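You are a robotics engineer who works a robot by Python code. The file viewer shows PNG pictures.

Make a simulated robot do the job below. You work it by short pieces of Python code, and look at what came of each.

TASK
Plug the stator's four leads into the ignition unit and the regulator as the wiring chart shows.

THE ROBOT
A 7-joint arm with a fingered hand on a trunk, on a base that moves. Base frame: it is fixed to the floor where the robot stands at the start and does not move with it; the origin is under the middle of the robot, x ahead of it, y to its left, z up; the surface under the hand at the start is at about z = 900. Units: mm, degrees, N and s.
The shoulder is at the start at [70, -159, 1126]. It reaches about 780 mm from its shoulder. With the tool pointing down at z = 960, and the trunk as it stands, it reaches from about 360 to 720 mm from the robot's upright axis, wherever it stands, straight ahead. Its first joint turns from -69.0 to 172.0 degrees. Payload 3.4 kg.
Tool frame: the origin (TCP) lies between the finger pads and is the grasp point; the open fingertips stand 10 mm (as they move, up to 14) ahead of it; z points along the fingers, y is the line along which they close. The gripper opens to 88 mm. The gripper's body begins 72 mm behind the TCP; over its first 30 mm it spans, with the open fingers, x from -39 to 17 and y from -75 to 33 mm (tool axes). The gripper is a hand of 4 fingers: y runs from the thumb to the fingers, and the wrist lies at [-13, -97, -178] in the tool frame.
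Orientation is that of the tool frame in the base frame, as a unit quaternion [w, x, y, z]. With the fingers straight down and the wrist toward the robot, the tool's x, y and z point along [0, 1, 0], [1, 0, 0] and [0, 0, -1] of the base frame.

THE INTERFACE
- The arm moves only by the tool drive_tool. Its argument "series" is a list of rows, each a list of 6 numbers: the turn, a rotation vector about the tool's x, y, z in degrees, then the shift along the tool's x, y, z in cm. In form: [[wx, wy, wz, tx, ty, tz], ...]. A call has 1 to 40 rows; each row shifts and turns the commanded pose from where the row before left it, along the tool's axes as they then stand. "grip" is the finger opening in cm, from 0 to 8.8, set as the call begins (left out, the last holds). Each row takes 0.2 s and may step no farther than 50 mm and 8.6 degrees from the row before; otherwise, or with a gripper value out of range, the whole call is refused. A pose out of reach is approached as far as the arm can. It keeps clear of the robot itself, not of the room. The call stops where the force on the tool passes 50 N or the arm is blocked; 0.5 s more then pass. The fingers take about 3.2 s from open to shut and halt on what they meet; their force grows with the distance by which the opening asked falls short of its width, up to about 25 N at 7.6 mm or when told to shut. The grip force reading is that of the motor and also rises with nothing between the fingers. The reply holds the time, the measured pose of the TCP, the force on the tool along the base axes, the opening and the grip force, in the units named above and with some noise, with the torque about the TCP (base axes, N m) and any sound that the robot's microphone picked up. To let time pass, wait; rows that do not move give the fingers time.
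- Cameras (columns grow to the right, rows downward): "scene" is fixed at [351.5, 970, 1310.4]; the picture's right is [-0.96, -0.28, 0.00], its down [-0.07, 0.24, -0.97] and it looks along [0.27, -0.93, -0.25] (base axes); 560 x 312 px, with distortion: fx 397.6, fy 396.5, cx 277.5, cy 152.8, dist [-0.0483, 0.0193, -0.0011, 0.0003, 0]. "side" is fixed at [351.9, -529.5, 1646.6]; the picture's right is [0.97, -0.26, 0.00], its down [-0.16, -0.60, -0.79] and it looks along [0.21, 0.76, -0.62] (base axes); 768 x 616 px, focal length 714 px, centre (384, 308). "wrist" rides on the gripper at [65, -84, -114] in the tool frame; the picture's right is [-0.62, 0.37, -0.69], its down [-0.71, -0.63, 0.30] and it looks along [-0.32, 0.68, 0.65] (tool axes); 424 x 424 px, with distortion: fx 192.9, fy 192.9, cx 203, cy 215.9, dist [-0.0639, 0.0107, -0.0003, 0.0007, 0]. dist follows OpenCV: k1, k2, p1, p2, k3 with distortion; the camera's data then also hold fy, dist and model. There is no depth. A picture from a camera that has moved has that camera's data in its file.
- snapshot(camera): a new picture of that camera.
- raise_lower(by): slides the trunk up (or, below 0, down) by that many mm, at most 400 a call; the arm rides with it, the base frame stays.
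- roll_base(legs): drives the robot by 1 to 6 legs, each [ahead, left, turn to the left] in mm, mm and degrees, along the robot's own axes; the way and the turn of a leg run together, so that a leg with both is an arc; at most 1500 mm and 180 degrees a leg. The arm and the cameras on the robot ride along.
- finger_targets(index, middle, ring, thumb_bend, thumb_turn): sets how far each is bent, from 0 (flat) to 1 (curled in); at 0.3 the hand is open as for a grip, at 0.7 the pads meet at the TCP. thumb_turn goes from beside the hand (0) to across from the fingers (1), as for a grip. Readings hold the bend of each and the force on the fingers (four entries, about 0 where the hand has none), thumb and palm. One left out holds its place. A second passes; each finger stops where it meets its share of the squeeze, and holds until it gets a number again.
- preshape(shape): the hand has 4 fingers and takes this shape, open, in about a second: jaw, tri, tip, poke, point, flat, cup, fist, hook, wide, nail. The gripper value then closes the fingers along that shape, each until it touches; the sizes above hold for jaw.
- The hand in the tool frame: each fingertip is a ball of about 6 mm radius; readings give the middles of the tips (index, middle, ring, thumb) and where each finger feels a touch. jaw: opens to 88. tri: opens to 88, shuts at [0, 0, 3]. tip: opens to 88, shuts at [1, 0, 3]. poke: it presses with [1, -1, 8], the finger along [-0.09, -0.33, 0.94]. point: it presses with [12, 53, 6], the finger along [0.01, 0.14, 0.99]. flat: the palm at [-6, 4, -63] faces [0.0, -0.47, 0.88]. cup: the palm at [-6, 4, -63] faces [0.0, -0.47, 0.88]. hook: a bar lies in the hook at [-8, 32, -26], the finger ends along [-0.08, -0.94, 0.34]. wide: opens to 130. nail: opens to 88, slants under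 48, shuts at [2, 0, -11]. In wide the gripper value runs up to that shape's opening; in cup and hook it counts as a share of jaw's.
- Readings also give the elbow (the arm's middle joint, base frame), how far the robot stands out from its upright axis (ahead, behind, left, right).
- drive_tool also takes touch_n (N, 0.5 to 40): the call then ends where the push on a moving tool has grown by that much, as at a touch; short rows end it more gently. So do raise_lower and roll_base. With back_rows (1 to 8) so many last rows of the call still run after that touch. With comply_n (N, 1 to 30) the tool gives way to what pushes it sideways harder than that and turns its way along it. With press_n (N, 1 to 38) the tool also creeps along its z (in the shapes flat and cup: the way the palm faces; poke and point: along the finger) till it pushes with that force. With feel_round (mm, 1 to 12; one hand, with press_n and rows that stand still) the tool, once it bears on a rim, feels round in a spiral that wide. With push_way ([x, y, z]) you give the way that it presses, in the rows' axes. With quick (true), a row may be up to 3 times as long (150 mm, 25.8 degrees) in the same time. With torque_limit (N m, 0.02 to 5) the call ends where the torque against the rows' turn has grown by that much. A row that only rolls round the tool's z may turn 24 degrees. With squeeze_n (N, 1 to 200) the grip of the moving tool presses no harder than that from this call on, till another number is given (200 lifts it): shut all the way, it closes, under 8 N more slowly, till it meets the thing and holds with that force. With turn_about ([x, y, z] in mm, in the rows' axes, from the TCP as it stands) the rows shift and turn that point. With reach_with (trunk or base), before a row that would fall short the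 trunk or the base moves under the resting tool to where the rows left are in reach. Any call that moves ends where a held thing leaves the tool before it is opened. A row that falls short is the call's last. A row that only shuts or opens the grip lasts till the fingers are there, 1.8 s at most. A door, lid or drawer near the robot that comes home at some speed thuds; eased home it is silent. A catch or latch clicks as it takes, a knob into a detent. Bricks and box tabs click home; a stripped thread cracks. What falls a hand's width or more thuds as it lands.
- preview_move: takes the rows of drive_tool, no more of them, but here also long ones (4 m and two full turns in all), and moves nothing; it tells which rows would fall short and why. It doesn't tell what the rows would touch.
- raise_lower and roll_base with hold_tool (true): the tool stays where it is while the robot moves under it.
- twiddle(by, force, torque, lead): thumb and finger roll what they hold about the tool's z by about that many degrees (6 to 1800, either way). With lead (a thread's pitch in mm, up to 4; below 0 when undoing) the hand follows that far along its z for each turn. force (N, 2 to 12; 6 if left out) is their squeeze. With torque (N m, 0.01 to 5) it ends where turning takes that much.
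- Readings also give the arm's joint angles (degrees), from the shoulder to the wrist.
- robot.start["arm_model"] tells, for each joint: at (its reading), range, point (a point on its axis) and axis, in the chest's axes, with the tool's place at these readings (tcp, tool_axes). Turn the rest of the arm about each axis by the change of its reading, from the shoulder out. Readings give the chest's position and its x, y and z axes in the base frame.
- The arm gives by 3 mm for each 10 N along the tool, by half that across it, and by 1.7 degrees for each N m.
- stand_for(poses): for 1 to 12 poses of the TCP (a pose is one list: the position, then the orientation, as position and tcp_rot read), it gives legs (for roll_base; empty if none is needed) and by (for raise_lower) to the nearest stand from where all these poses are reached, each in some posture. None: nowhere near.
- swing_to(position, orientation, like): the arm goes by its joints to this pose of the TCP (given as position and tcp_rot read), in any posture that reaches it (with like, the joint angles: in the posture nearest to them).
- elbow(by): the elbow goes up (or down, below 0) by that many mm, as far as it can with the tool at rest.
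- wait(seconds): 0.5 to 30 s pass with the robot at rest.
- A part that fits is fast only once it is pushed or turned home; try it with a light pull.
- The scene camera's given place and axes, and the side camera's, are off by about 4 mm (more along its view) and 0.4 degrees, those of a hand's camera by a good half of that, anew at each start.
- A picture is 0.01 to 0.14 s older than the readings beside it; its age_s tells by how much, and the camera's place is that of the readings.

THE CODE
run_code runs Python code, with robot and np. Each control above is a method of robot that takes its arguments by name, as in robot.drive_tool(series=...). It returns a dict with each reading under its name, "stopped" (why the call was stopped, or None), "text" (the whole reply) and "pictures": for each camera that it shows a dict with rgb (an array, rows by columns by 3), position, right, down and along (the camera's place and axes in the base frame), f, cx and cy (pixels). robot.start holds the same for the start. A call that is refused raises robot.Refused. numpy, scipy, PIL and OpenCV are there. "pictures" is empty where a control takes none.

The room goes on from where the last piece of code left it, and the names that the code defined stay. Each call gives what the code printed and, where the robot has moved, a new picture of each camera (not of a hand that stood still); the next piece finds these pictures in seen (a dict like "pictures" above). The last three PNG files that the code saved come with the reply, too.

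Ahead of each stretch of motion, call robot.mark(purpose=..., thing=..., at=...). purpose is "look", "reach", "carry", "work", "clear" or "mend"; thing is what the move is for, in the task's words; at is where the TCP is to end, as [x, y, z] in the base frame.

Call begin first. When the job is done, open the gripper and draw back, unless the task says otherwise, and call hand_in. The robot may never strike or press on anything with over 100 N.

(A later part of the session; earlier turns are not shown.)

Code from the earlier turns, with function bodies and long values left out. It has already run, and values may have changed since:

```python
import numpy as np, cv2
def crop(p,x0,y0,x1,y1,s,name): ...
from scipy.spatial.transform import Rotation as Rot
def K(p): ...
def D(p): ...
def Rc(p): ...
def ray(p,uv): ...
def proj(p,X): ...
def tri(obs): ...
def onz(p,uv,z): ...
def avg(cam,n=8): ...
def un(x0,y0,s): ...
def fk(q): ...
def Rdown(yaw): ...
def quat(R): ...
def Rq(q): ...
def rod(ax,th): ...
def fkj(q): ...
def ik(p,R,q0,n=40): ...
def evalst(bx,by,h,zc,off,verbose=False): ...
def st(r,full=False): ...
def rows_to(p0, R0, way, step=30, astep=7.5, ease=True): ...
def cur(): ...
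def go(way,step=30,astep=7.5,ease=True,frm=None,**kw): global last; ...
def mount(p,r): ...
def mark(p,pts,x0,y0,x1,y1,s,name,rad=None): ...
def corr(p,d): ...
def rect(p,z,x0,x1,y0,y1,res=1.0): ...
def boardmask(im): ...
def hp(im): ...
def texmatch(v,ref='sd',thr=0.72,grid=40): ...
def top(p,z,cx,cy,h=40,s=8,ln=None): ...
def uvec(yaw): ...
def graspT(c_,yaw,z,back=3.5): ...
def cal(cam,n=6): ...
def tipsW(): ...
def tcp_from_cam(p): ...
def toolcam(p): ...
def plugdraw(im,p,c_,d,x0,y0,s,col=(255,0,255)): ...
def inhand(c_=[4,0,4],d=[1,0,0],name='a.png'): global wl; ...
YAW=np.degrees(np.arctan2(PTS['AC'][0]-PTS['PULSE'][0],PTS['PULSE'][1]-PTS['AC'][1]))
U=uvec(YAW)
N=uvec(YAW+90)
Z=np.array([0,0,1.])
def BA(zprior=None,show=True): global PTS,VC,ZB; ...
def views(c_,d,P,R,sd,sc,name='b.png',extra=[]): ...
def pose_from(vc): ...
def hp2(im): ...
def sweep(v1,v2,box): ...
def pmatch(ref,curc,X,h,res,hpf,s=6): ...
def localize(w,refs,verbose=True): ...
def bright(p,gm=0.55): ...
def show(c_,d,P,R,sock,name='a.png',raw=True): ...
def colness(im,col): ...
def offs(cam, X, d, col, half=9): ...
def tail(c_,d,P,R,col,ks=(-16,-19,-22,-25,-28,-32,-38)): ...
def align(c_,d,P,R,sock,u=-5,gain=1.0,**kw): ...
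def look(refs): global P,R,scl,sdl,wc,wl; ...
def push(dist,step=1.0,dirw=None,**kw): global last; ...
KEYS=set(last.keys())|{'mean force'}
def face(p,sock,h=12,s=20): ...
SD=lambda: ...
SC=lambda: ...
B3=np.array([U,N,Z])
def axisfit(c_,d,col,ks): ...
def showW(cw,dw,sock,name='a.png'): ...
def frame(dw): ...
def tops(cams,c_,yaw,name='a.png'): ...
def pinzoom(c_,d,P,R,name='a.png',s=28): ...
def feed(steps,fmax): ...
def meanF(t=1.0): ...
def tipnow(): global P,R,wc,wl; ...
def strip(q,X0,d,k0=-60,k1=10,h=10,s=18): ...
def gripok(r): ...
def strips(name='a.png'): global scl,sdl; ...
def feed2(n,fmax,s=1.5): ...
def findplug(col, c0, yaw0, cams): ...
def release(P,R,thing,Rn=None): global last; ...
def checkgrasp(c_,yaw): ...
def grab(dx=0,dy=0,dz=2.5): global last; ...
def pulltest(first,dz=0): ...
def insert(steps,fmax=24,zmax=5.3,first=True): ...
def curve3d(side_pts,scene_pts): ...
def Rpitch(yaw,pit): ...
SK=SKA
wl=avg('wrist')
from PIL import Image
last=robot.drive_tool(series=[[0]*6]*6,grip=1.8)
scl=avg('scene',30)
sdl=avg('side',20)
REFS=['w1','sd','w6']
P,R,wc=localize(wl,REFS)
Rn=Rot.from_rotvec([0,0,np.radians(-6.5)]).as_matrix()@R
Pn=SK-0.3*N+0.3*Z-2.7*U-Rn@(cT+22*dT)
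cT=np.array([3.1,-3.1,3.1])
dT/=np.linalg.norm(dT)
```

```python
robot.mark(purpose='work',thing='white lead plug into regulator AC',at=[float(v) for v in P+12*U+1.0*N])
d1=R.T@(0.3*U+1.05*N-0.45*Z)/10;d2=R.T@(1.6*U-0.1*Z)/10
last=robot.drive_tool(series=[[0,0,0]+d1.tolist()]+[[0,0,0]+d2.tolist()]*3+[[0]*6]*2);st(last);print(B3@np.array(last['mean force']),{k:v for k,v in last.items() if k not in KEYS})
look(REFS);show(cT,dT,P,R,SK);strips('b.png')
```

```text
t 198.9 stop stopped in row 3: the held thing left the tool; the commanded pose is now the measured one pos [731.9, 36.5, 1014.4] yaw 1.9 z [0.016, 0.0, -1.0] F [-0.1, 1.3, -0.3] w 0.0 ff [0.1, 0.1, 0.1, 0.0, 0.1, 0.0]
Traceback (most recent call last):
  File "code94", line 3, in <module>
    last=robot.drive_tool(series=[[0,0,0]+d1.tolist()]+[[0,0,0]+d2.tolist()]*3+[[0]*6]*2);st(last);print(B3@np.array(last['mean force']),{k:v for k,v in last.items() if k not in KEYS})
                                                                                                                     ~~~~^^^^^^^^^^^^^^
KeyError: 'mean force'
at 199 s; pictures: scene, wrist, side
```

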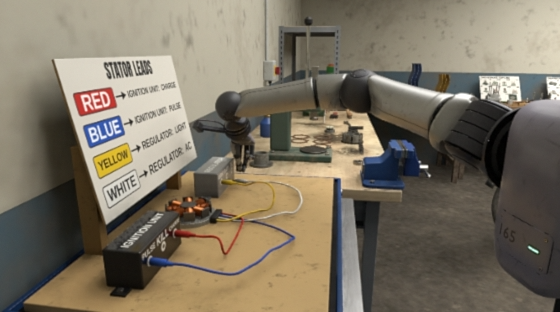

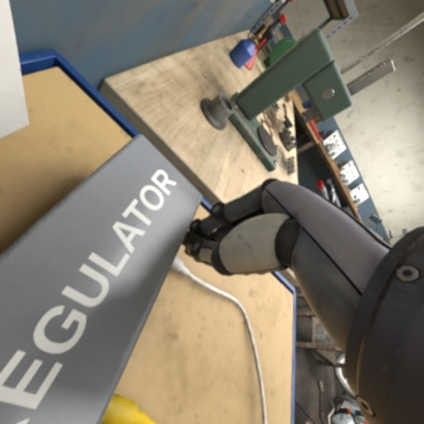

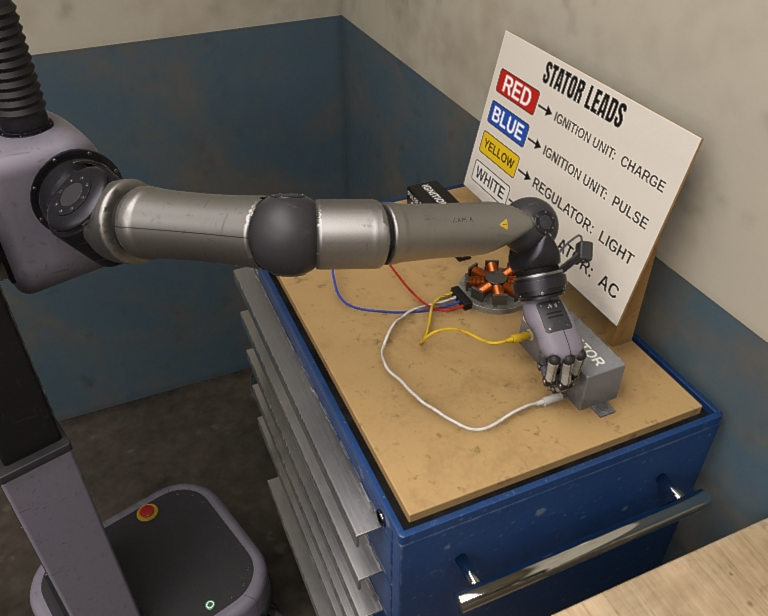

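```python
print(last['text'])
look(REFS)
c0=onz(SD(),(553,399),ZB+5.5);print(c0,B3@(c0-SK))
x,s=findplug('white',c0[:2],5,[SD()]);print(x,s)
cW=np.array([x[0],x[1],ZB+5.5]);tops([wc,SD()],cW,x[2])
crop(bright(sdl,.8),500,330,640,430,7,'b.png')
crop(bright(scl,.8),190,140,310,220,8,'c.png')
```

```text
time_s: 198.9
position: [731.9, 36.5, 1014.4]
tcp_rot: [0.0, 1.0, 0.017, 0.008]
force: [-0.1, 1.3, -0.3]
torque: [0.02, 0.01, -0.01]
gripper_width: 0.0
finger_force: 3.1
shape: tri
bend: [0.7, 0.72, 0.96, 0.7, 1.0]
finger forces: [0.1, 0.1, 0.1, 0.0, 0.1, 0.0]
fingertips: [[7.7, 3.9, 4.1], [-8.7, 1.2, 1.7], [-21.5, -6.3, -47.5], [0.8, 1.6, 0.8]]
joint angles: [123.2, 67.2, 38.0, 57.2, -105.3, -84.1, 101.0]
elbow: [423.9, 124.3, 1232.9]
joints allow a turn about the tool's z of: [20.0, -130.0]
trunk travel left (down, up): [-807.0, 33.0]
robot x, y, heading: [82.5, 421.9, 24.6]
stands out: [550.0, 249.0, 262.0, 655.0]
chest position: [82.9, 418.6, 1184.5]
chest axes: [[0.9081, 0.4188, -0.0004], [-0.4188, 0.9081, 0.002], [0.0012, -0.0017, 1.0]]
stopped in row 3: the held thing left the tool; the commanded pose is now the measured one
n 16 top 9 rms 1.11 P [ 731.23   35.99 1012.61] yaw 1.83 [  1.42  -0.19 -99.99]
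[[7.7, 3.9, 4.1], [-8.7, 1.2, 1.7], [-21.5, -6.3, -47.5], [0.8, 1.6, 0.8]] None 3.1
[733.41  39.23 981.25] [-20.67   0.77 -28.47]
[733.52  41.18   6.24] 0.519
at 199 s; pictures: a.png, b.png, c.png
```

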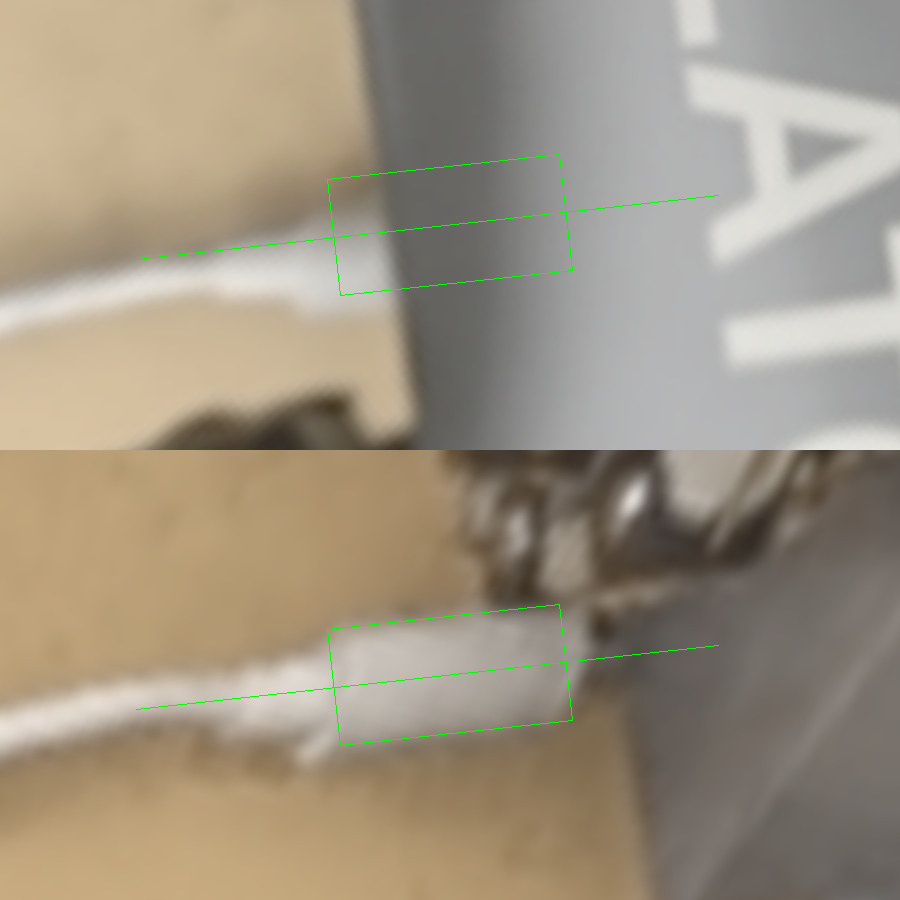

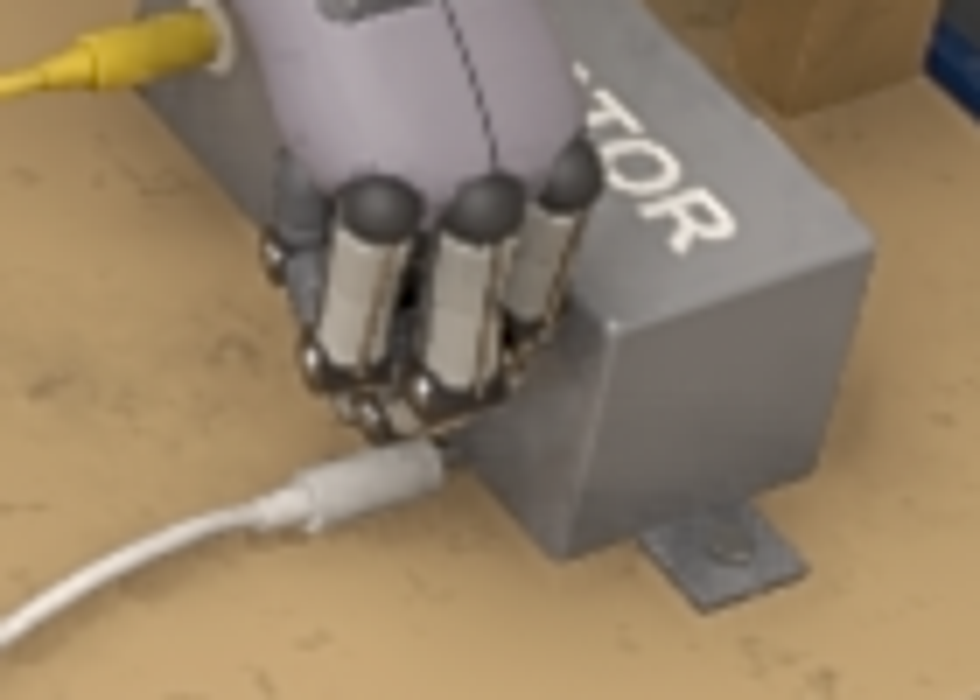

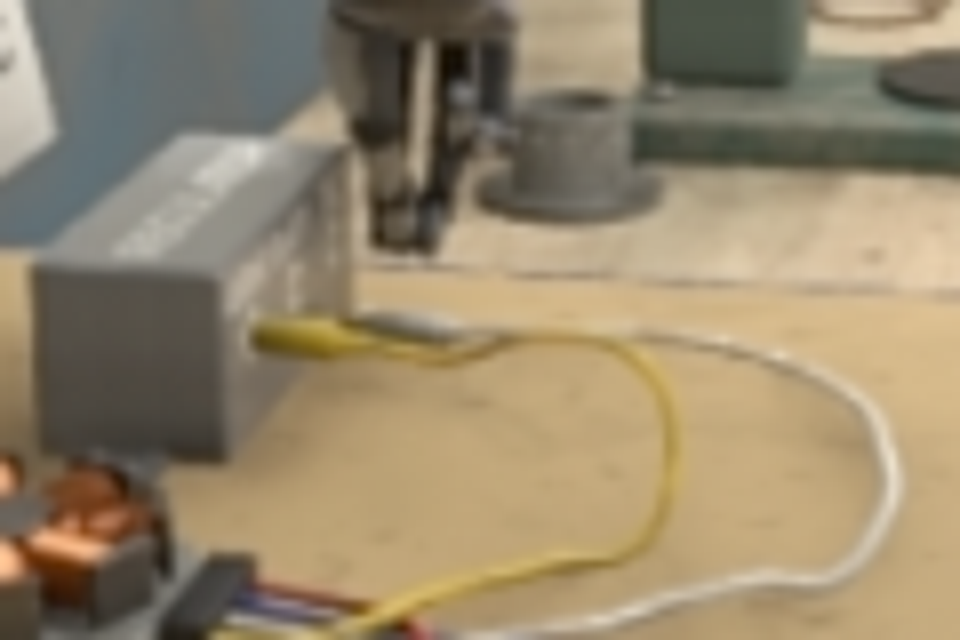

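```python
scl=avg('scene',30);sdl=avg('side',20);wl=avg('wrist',12);P,R,wc=localize(wl,REFS)
def three(cw,dw,name='a.png',s=14):
    rows=[]
    for q,hh in((wc,17),(SC(),11),(SD(),14)):
        q=bright(q,.75);u,v=proj(q,cw-4*dw).astype(int);x0,y0=u-27,v-hh
        im=mark(q,[SK],x0,y0,x0+55,y0+2*hh,s,None);rows.append(np.hstack([im,plugdraw(im.copy(),q,cw,dw,x0,y0,s)]))
    Image.fromarray(np.vstack(rows)).save(name)
    print('tip',B3@(cw+22*dw-SK),'rear z',(cw-13*dw)[2]-ZB)
def dirv(yaw,p): return uvec(yaw)*np.cos(np.radians(p))+Z*np.sin(np.radians(p))
cW=np.array([732.3,37.8,984.0]);dW=dirv(3,8);three(cW,dW)
```

```text
n 16 top 9 rms 1.1 P [ 731.22   35.98 1012.62] yaw 1.83 [  1.41  -0.21 -99.99]
tip [ -0.28  -2.49 -22.65] rear z 6.44271839053863
at 199 s; pictures: a.png
```

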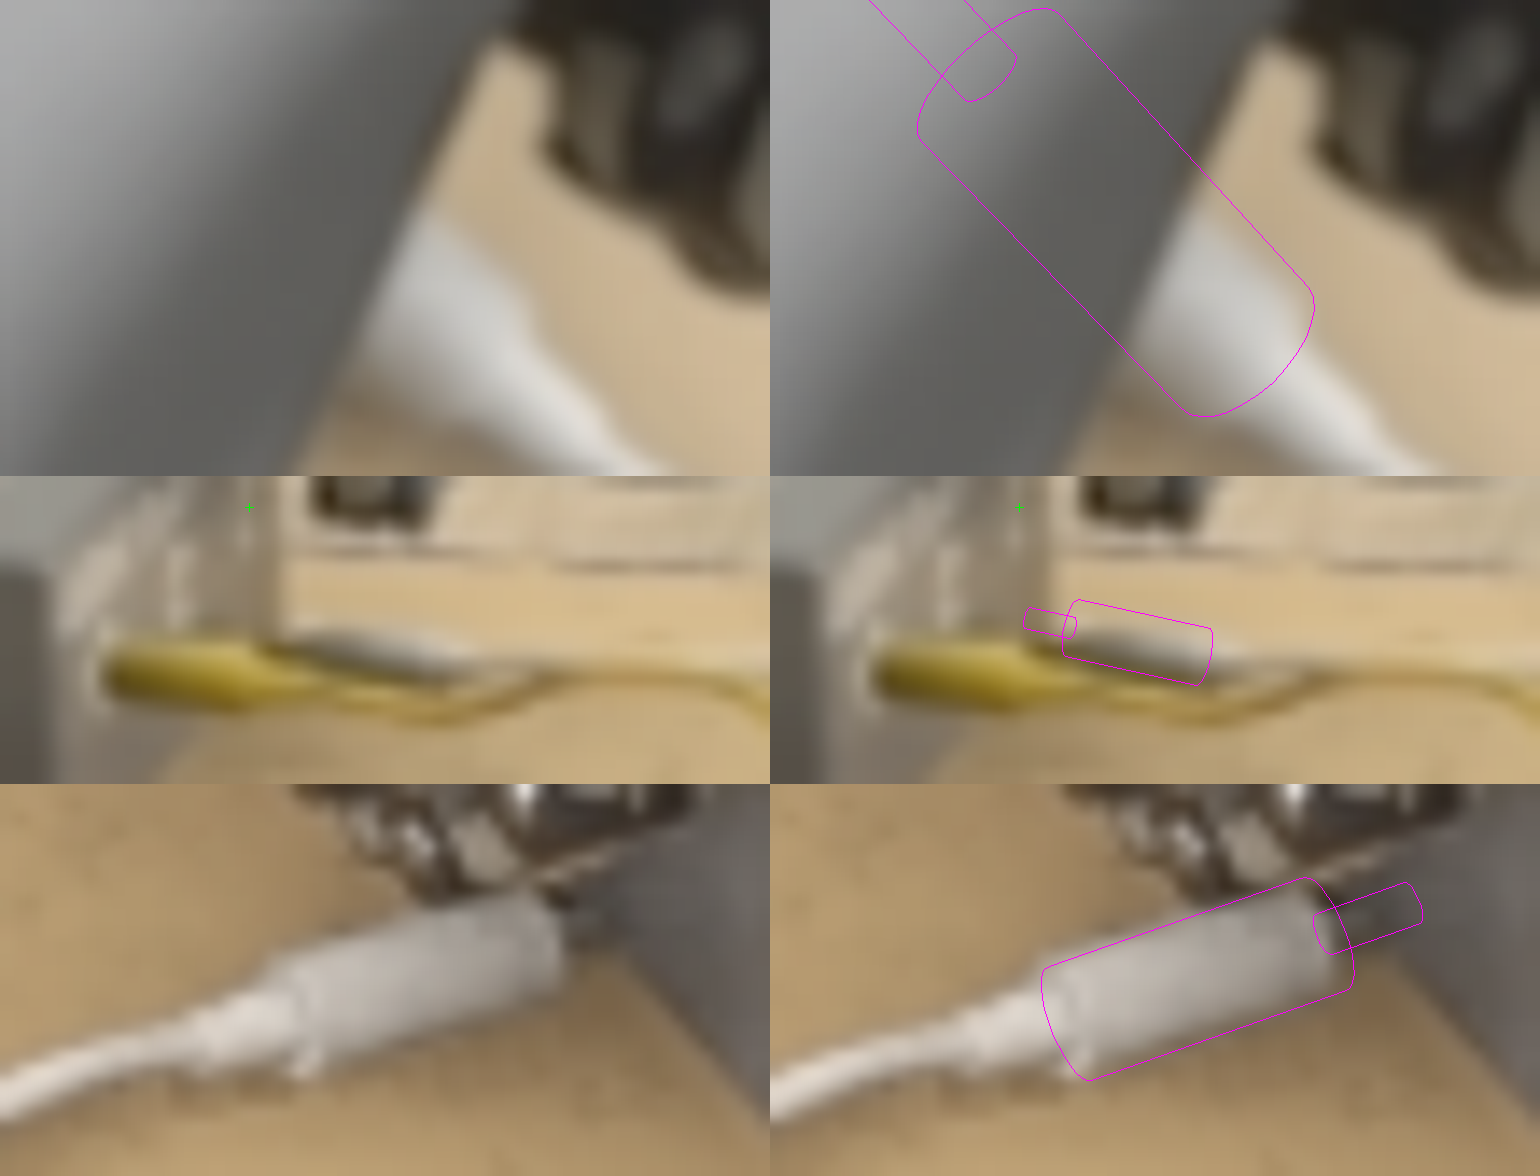

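```python
cW=np.array([732.6,40.0,981.6]);dW=dirv(8,1.5);three(cW,dW)
```

```text
tip [  0.64   1.54 -27.54] rear z 5.511668375017052
at 199 s; pictures: a.png
```

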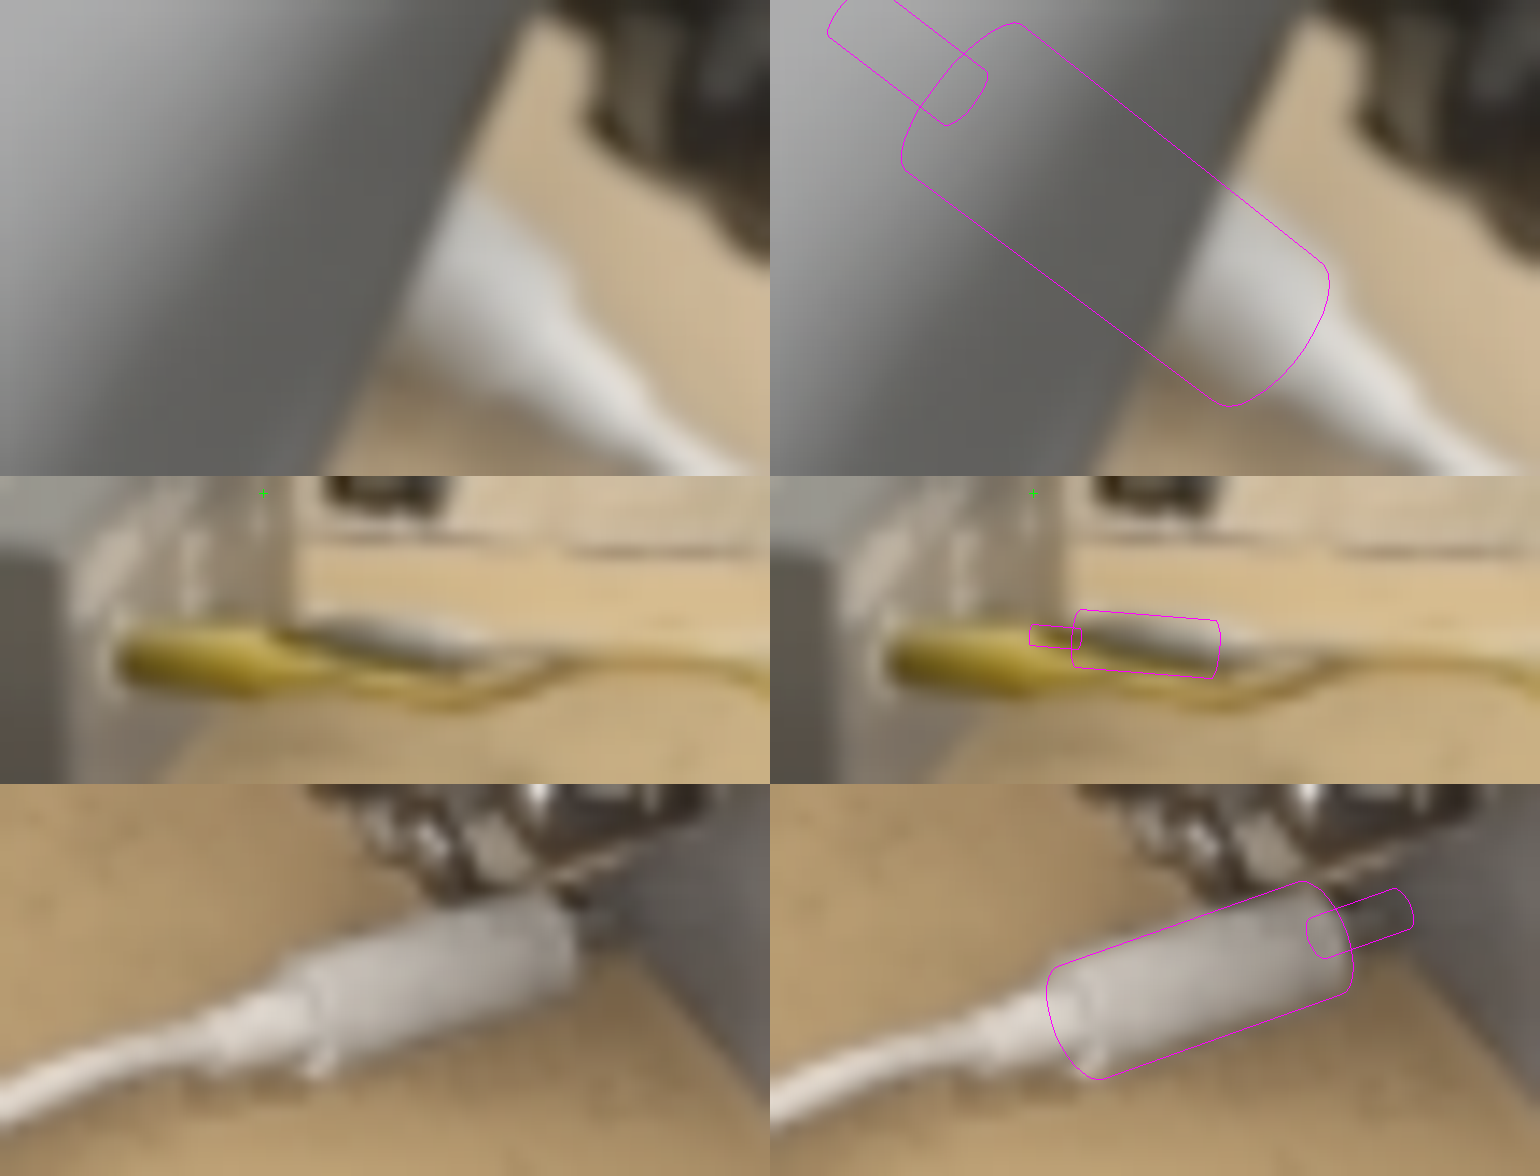

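```python
cW=np.array([732.2,39.3,981.7]);yW=6.5
gp,_=graspT(cW,yW,989.0,2.0);gp=gp+0.4*uvec(yW+90);gR=Rpitch(yW,1.5)
way=[(P+[-0.5,1.5,-3],Rpitch(4,1.2)),(np.array([gp[0],gp[1],1001.]),gR),(gp,gR)]
rows=rows_to(P,R,way,4,2,True);print(len(rows),gp,B3@(gp-SK))
t=robot.preview_move(series=rows+[[0,0,0,0,0,0.6]])['text'];print(t)
if t.startswith('every row'):
    robot.mark(purpose='mend',thing='white lead plug',at=[float(gp[0]),float(gp[1]),984.5])
    last=robot.drive_tool(series=rows,grip=2.0,touch_n=5);st(last)
    look(REFS);print('plug in tool',R.T@(cW-P));three(cW,dirv(yW,2))
```

```text
9 [730.25  38.78 989.  ] [-23.86   0.78 -20.71]
every row is in reach
fingertips at the last pose, as now bent (base frame): [[740.0, 37.0, 980.0], [724.0, 38.0, 981.0], [708.0, 43.0, 1030.0], [732.0, 39.0, 983.0]]
t 201.0 stop None pos [730.9, 37.7, 990.5] yaw 6.5 z [0.026, 0.007, -1.0] F [0.0, 0.4, -0.7] w 18.3 ff [0.0, 0.0, 0.0, 0.0, 0.0, 0.0]
n 15 top 9 rms 1.1 P [730.37  39.06 989.58] yaw 6.42 [  2.45   0.39 -99.97]
[[8.0, 16.2, 3.9], [-8.6, 15.6, 3.1], [-21.5, -6.3, -47.5], [-0.3, -16.1, 3.2]] None 0.1
plug in tool [ 1.65 -0.02  7.92]
tip [  0.12   0.33 -27.25] rear z 5.49827524588693
at 201 s; pictures: scene, wrist, side, a.png
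```

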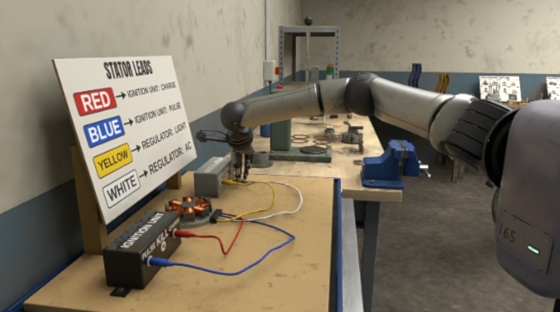

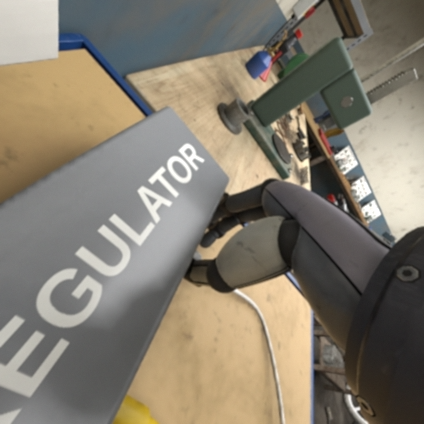

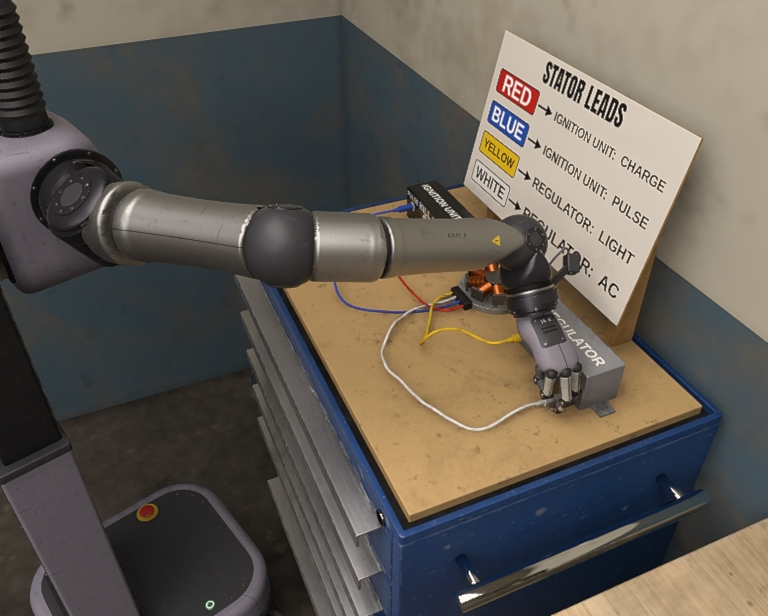

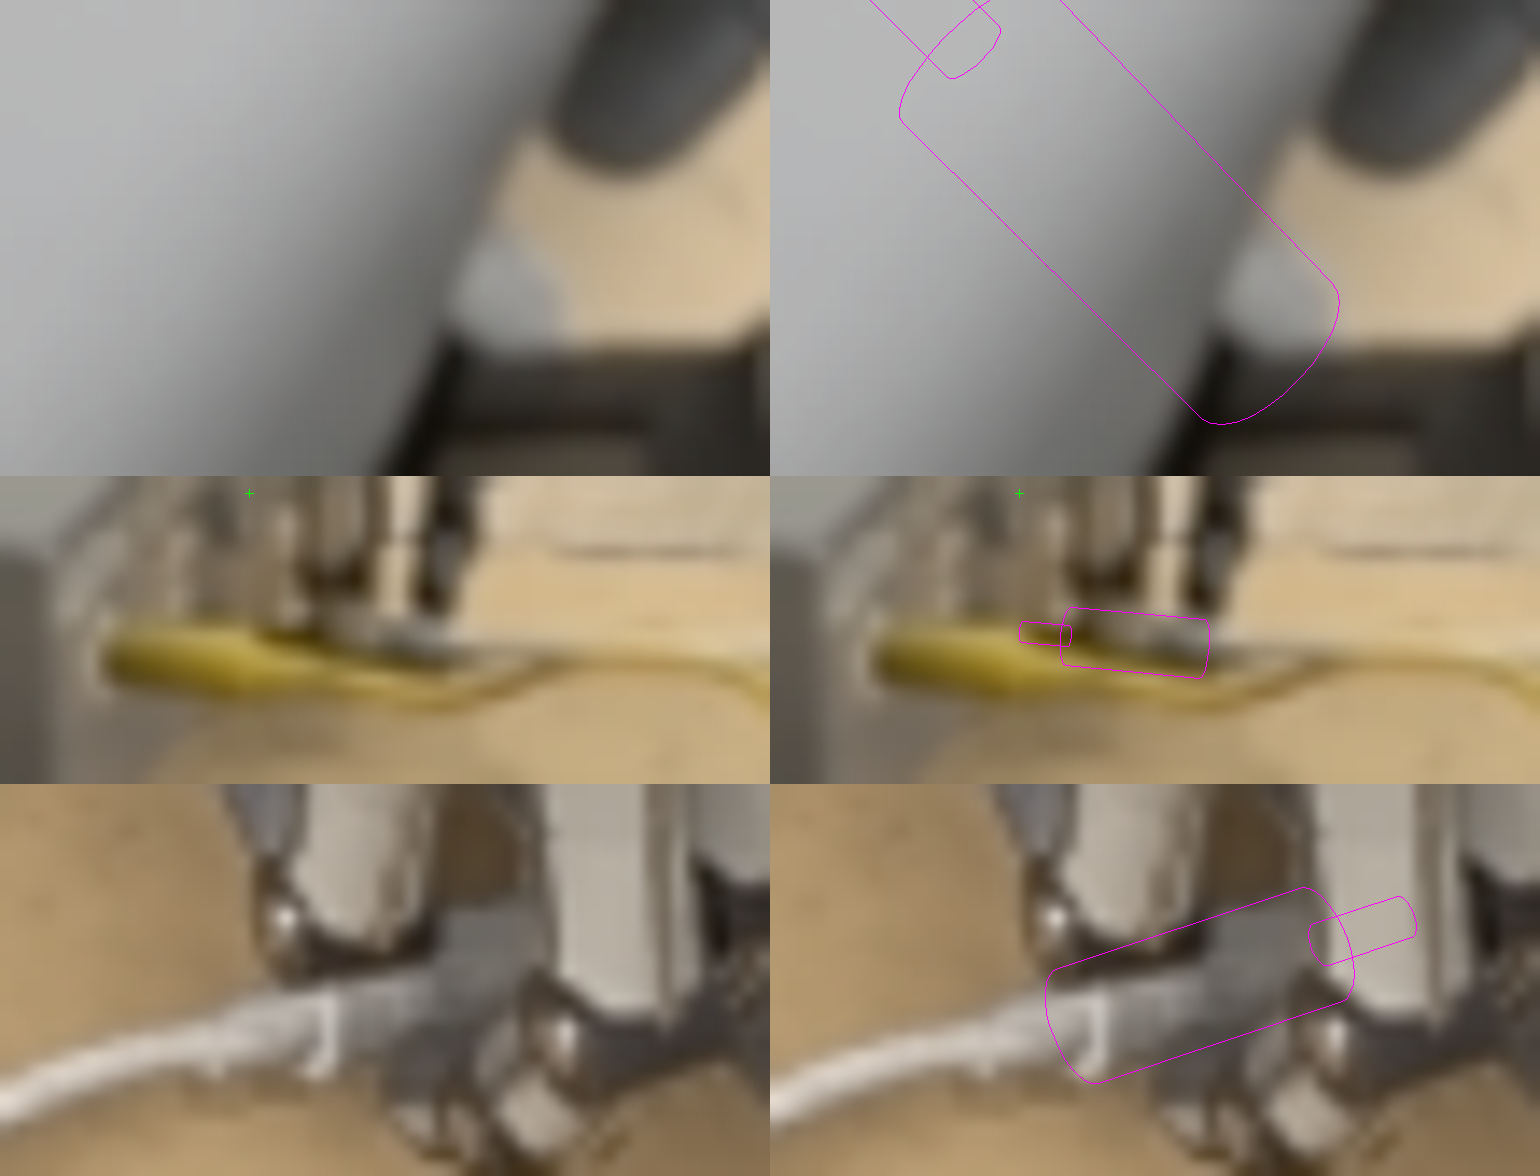

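```python
last=robot.drive_tool(series=[[0,0,0,0,0,0.35]]+[[0]*6]*4,press_n=8,grip=1.6);st(last);print(last.get('touch'))
last=robot.drive_tool(series=[[0]*6]*7,grip=0,squeeze_n=16,press_n=9);st(last);print(last['fingertips'],last.get('touch'),last['finger_force'])
look(REFS);three(cW,dirv(yW,2))
```

```text
t 202.4 stop None pos [731.2, 39.3, 985.4] yaw 6.5 z [0.03, 0.004, -1.0] F [-1.2, -1.4, 7.9] w 17.1 ff [1.8, 4.9, 0.0, 0.0, 1.3, 0.0]
[[4.6, 14.2, 10.4], [-10.9, 11.8, 9.0], None, [3.3, -16.5, 8.7]]
t 204.5 stop None pos [732.5, 41.4, 983.2] yaw 6.5 z [0.034, 0.008, -0.999] F [1.1, 0.2, 9.4] w 6.7 ff [10.7, 7.3, 0.1, 0.0, 18.2, 0.1]
[[7.1, 6.7, 2.7], [-7.7, 7.7, 3.7], [-20.8, -5.2, -54.6], [1.1, -11.3, 1.3]] [[6.1, 4.9, 4.9], [-7.4, 3.8, 3.8], None, [0.0, -8.0, 3.8]] 16.5
n 15 top 9 rms 1.15 P [731.2   40.26 983.89] yaw 6.53 [  3.07   0.47 -99.95]
[[7.1, 6.7, 2.7], [-7.7, 7.7, 3.7], [-20.8, -5.2, -54.6], [1.1, -11.3, 1.3]] [[6.1, 4.9, 4.9], [-7.4, 3.8, 3.8], None, [0.0, -8.0, 3.8]] 16.5
tip [  0.12   0.33 -27.25] rear z 5.49827524588693
at 205 s; pictures: scene, wrist, side, a.png
```

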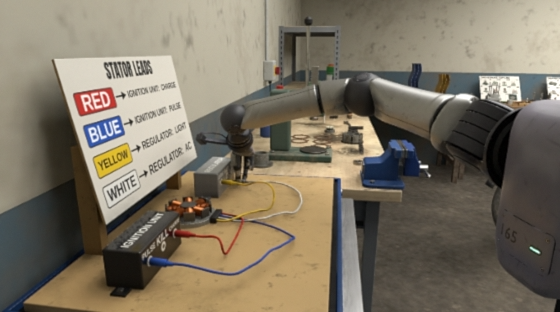

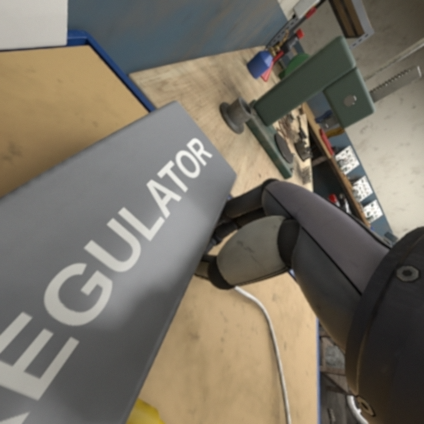

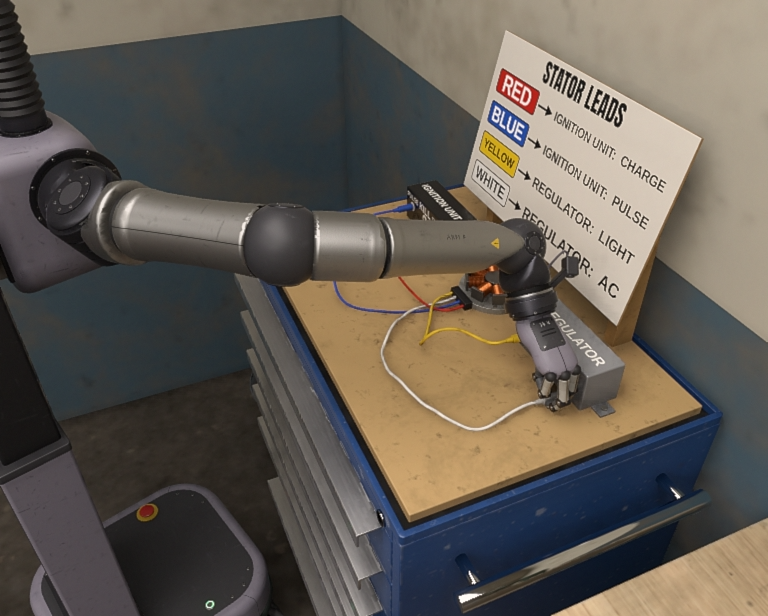

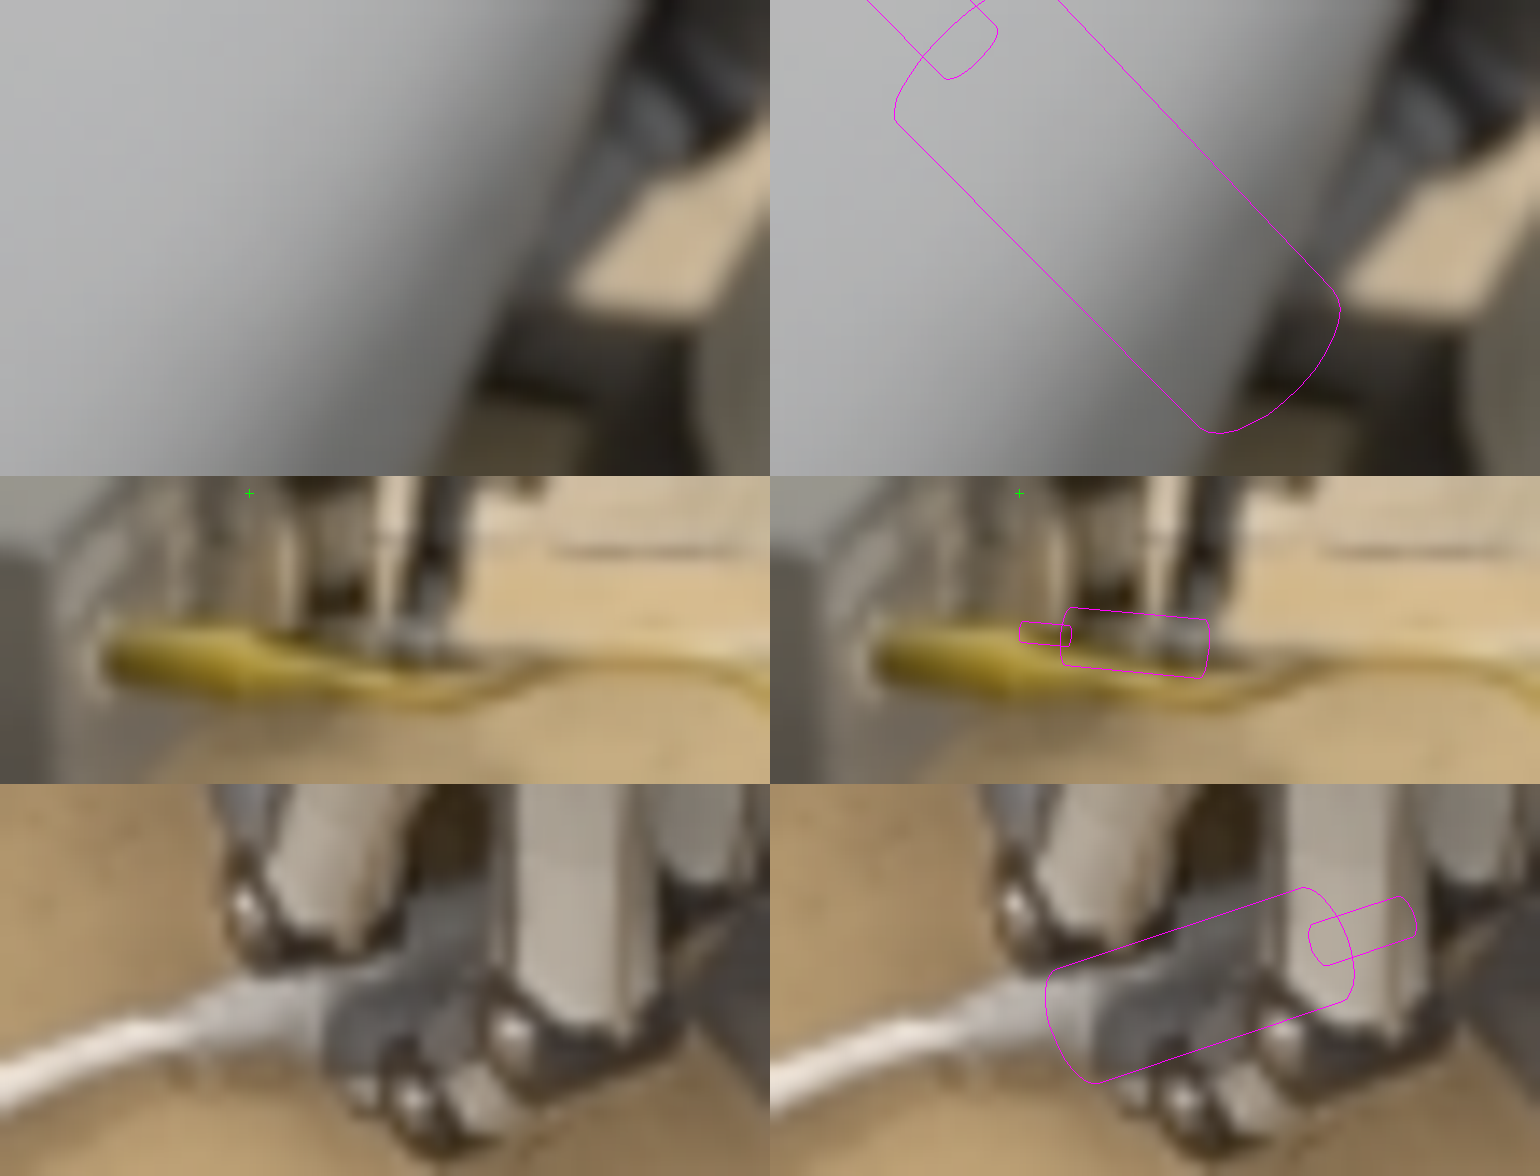

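```python
cT=np.array([1.5,-2.3,3.0]);dT=np.array([1.,0,0])
Rn=Rpitch(YAW-1,1.5)
Pn=SK-12*U-Rn@(cT+22*dT)
robot.mark(purpose='carry',thing='white lead plug to regulator AC',at=[float(v) for v in Pn+10*U])
P0=P-[0,0,2.7]
way=[(P-1.0*U+1.0*Z,R),(P-8*U+9*Z,Rn),(Pn,Rn)]
go(way,step=6,astep=3,frm=(P0,R),grip=0,squeeze_n=12)
print({k:v for k,v in last.items() if k not in KEYS})
look(REFS);show(cT,dT,P,R,SK);strips('b.png')
```

```text
t 206.5 stop None pos [720.2, 33.6, 1010.0] yaw 7.1 z [0.028, 0.008, -1.0] F [-0.8, 0.3, 0.0] w 6.5 ff [5.3, 5.5, 0.0, 0.1, 10.8, 0.0]
{}
n 19 top 6 rms 0.94 P [ 718.57   33.05 1010.31] yaw 7.08 [  2.5    0.66 -99.97]
[[8.8, 7.7, 3.3], [-7.6, 8.4, 3.8], [-20.9, -4.1, -56.1], [1.1, -11.3, 1.3]] [[7.1, 4.6, 2.7], [-7.4, 4.1, 2.4], None, [0.5, -7.2, 2.6]] 12.2
tip rel socket (u,n,z) [-12.63  -1.39  -1.79] dir yaw/pitch [-1.21  1.47]
at 207 s; pictures: scene, wrist, side, a.png, b.png
```

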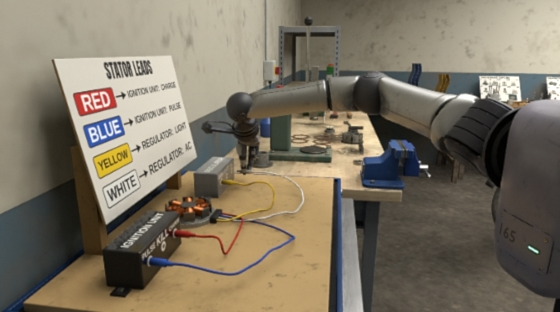

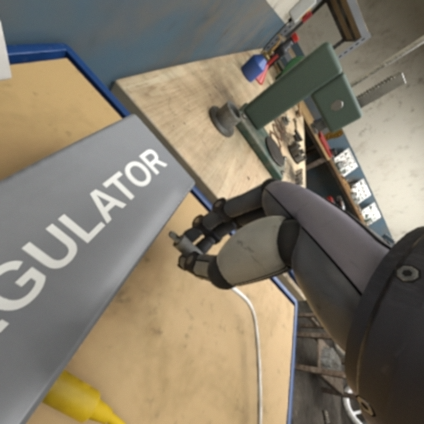

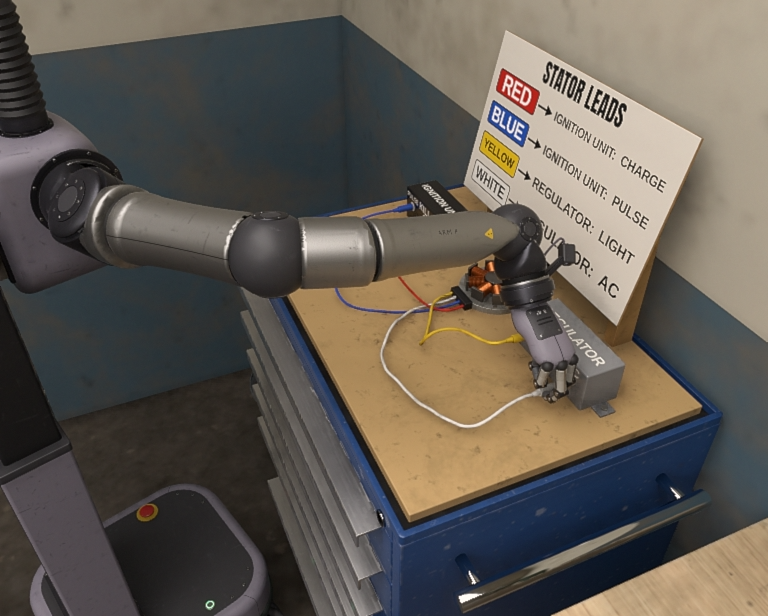

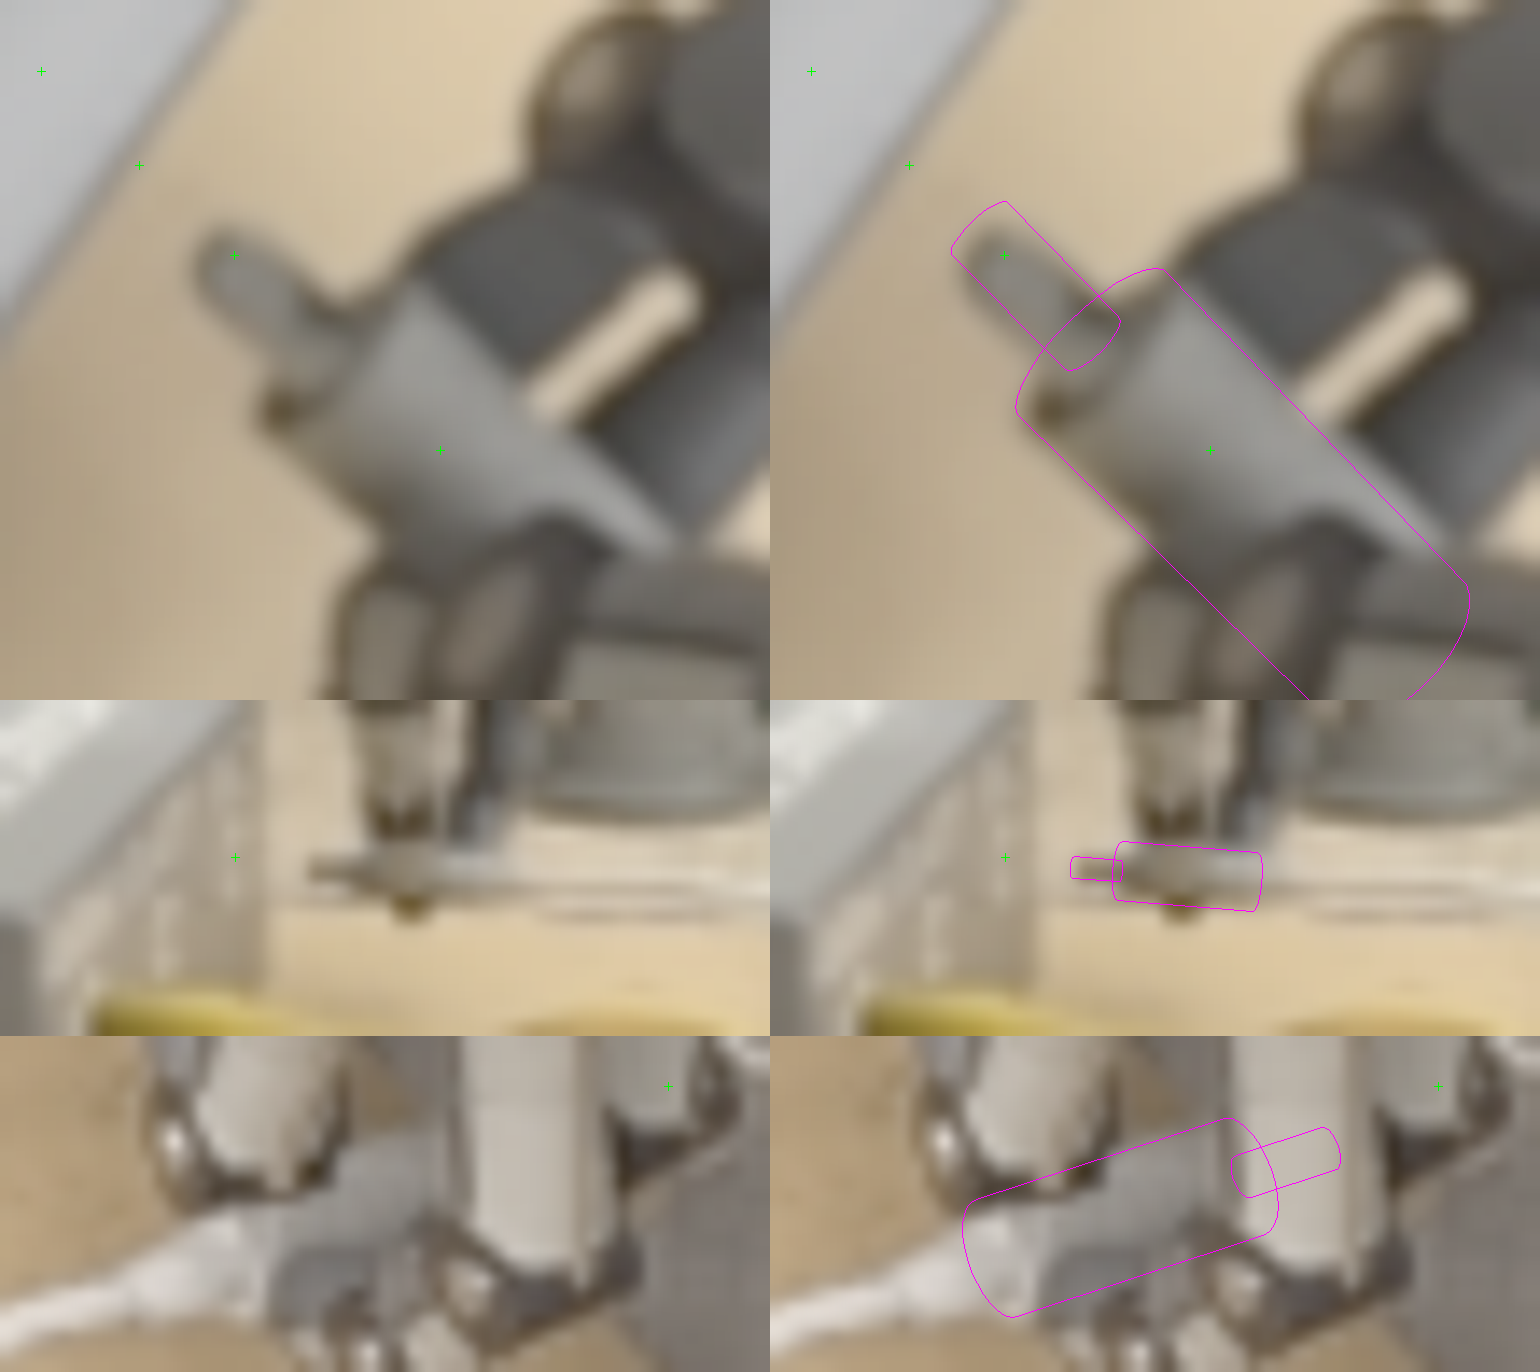

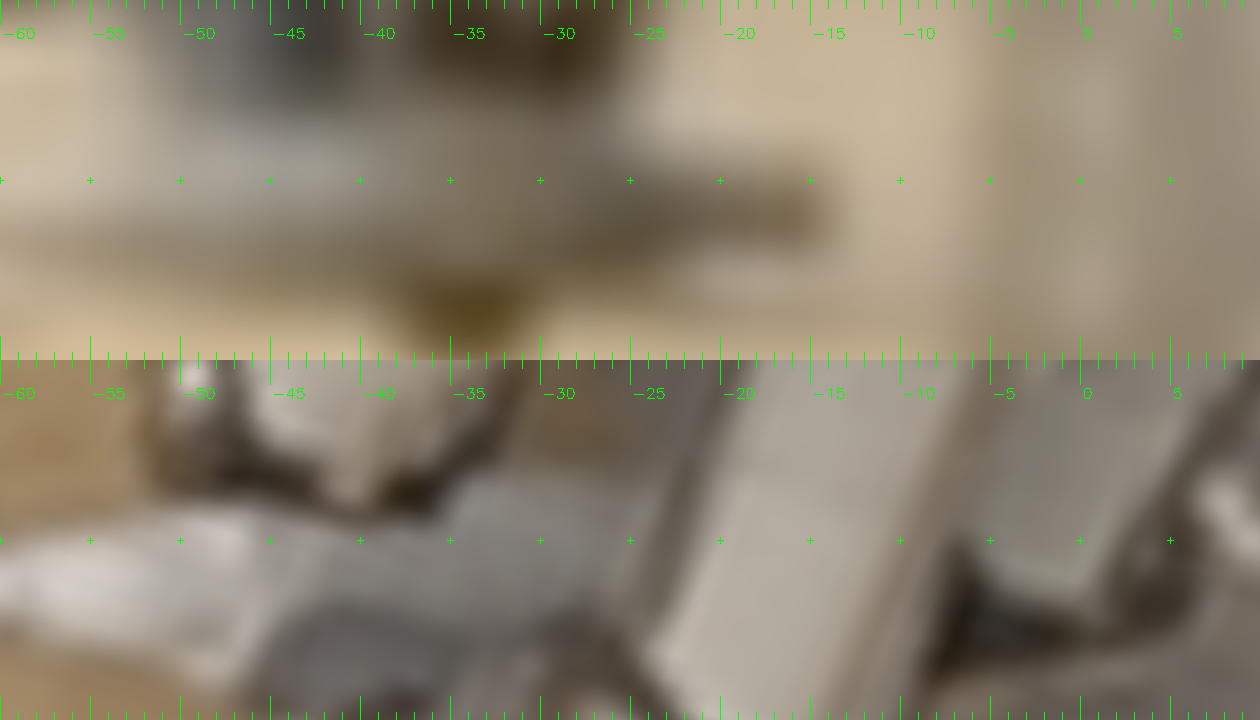

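```python
cT=np.array([0.55,-2.35,2.45]);dT=np.array([1,-0.02,0.03]);dT/=np.linalg.norm(dT)
show(cT,dT,P,R,SK);tail(cT,dT,P,R,'white')
```

```text
tip rel socket (u,n,z) [-13.58  -0.88  -1.92] dir yaw/pitch [-0.06 -0.25]
-16 side -0.6 (w 7.0) scene 4.0 (w 9.6) tool [-15.28   1.3   -1.18]
-19 side -0.8 (w 5.8) scene 4.3 (w 9.6) tool [-18.26   1.71  -1.43]
-22 side -0.7 (w 4.8) scene 4.1 (w 10.0) tool [-21.27   1.51  -1.4 ]
-25 side -0.6 (w 3.8) scene 2.9 (w 11.8) tool [-24.31   0.72  -0.59]
-28 side -0.4 (w 3.8) scene 2.6 (w 12.4) tool [-27.33   0.32  -0.44]
-32 side -0.1 (w 3.6) scene 2.8 (w 11.6) tool [-31.32   0.25  -0.79]
-38 side -0.6 (w 3.8) scene 2.9 (w 10.0) tool [-37.31   0.93  -0.9 ]
at 207 s; pictures: a.png
```

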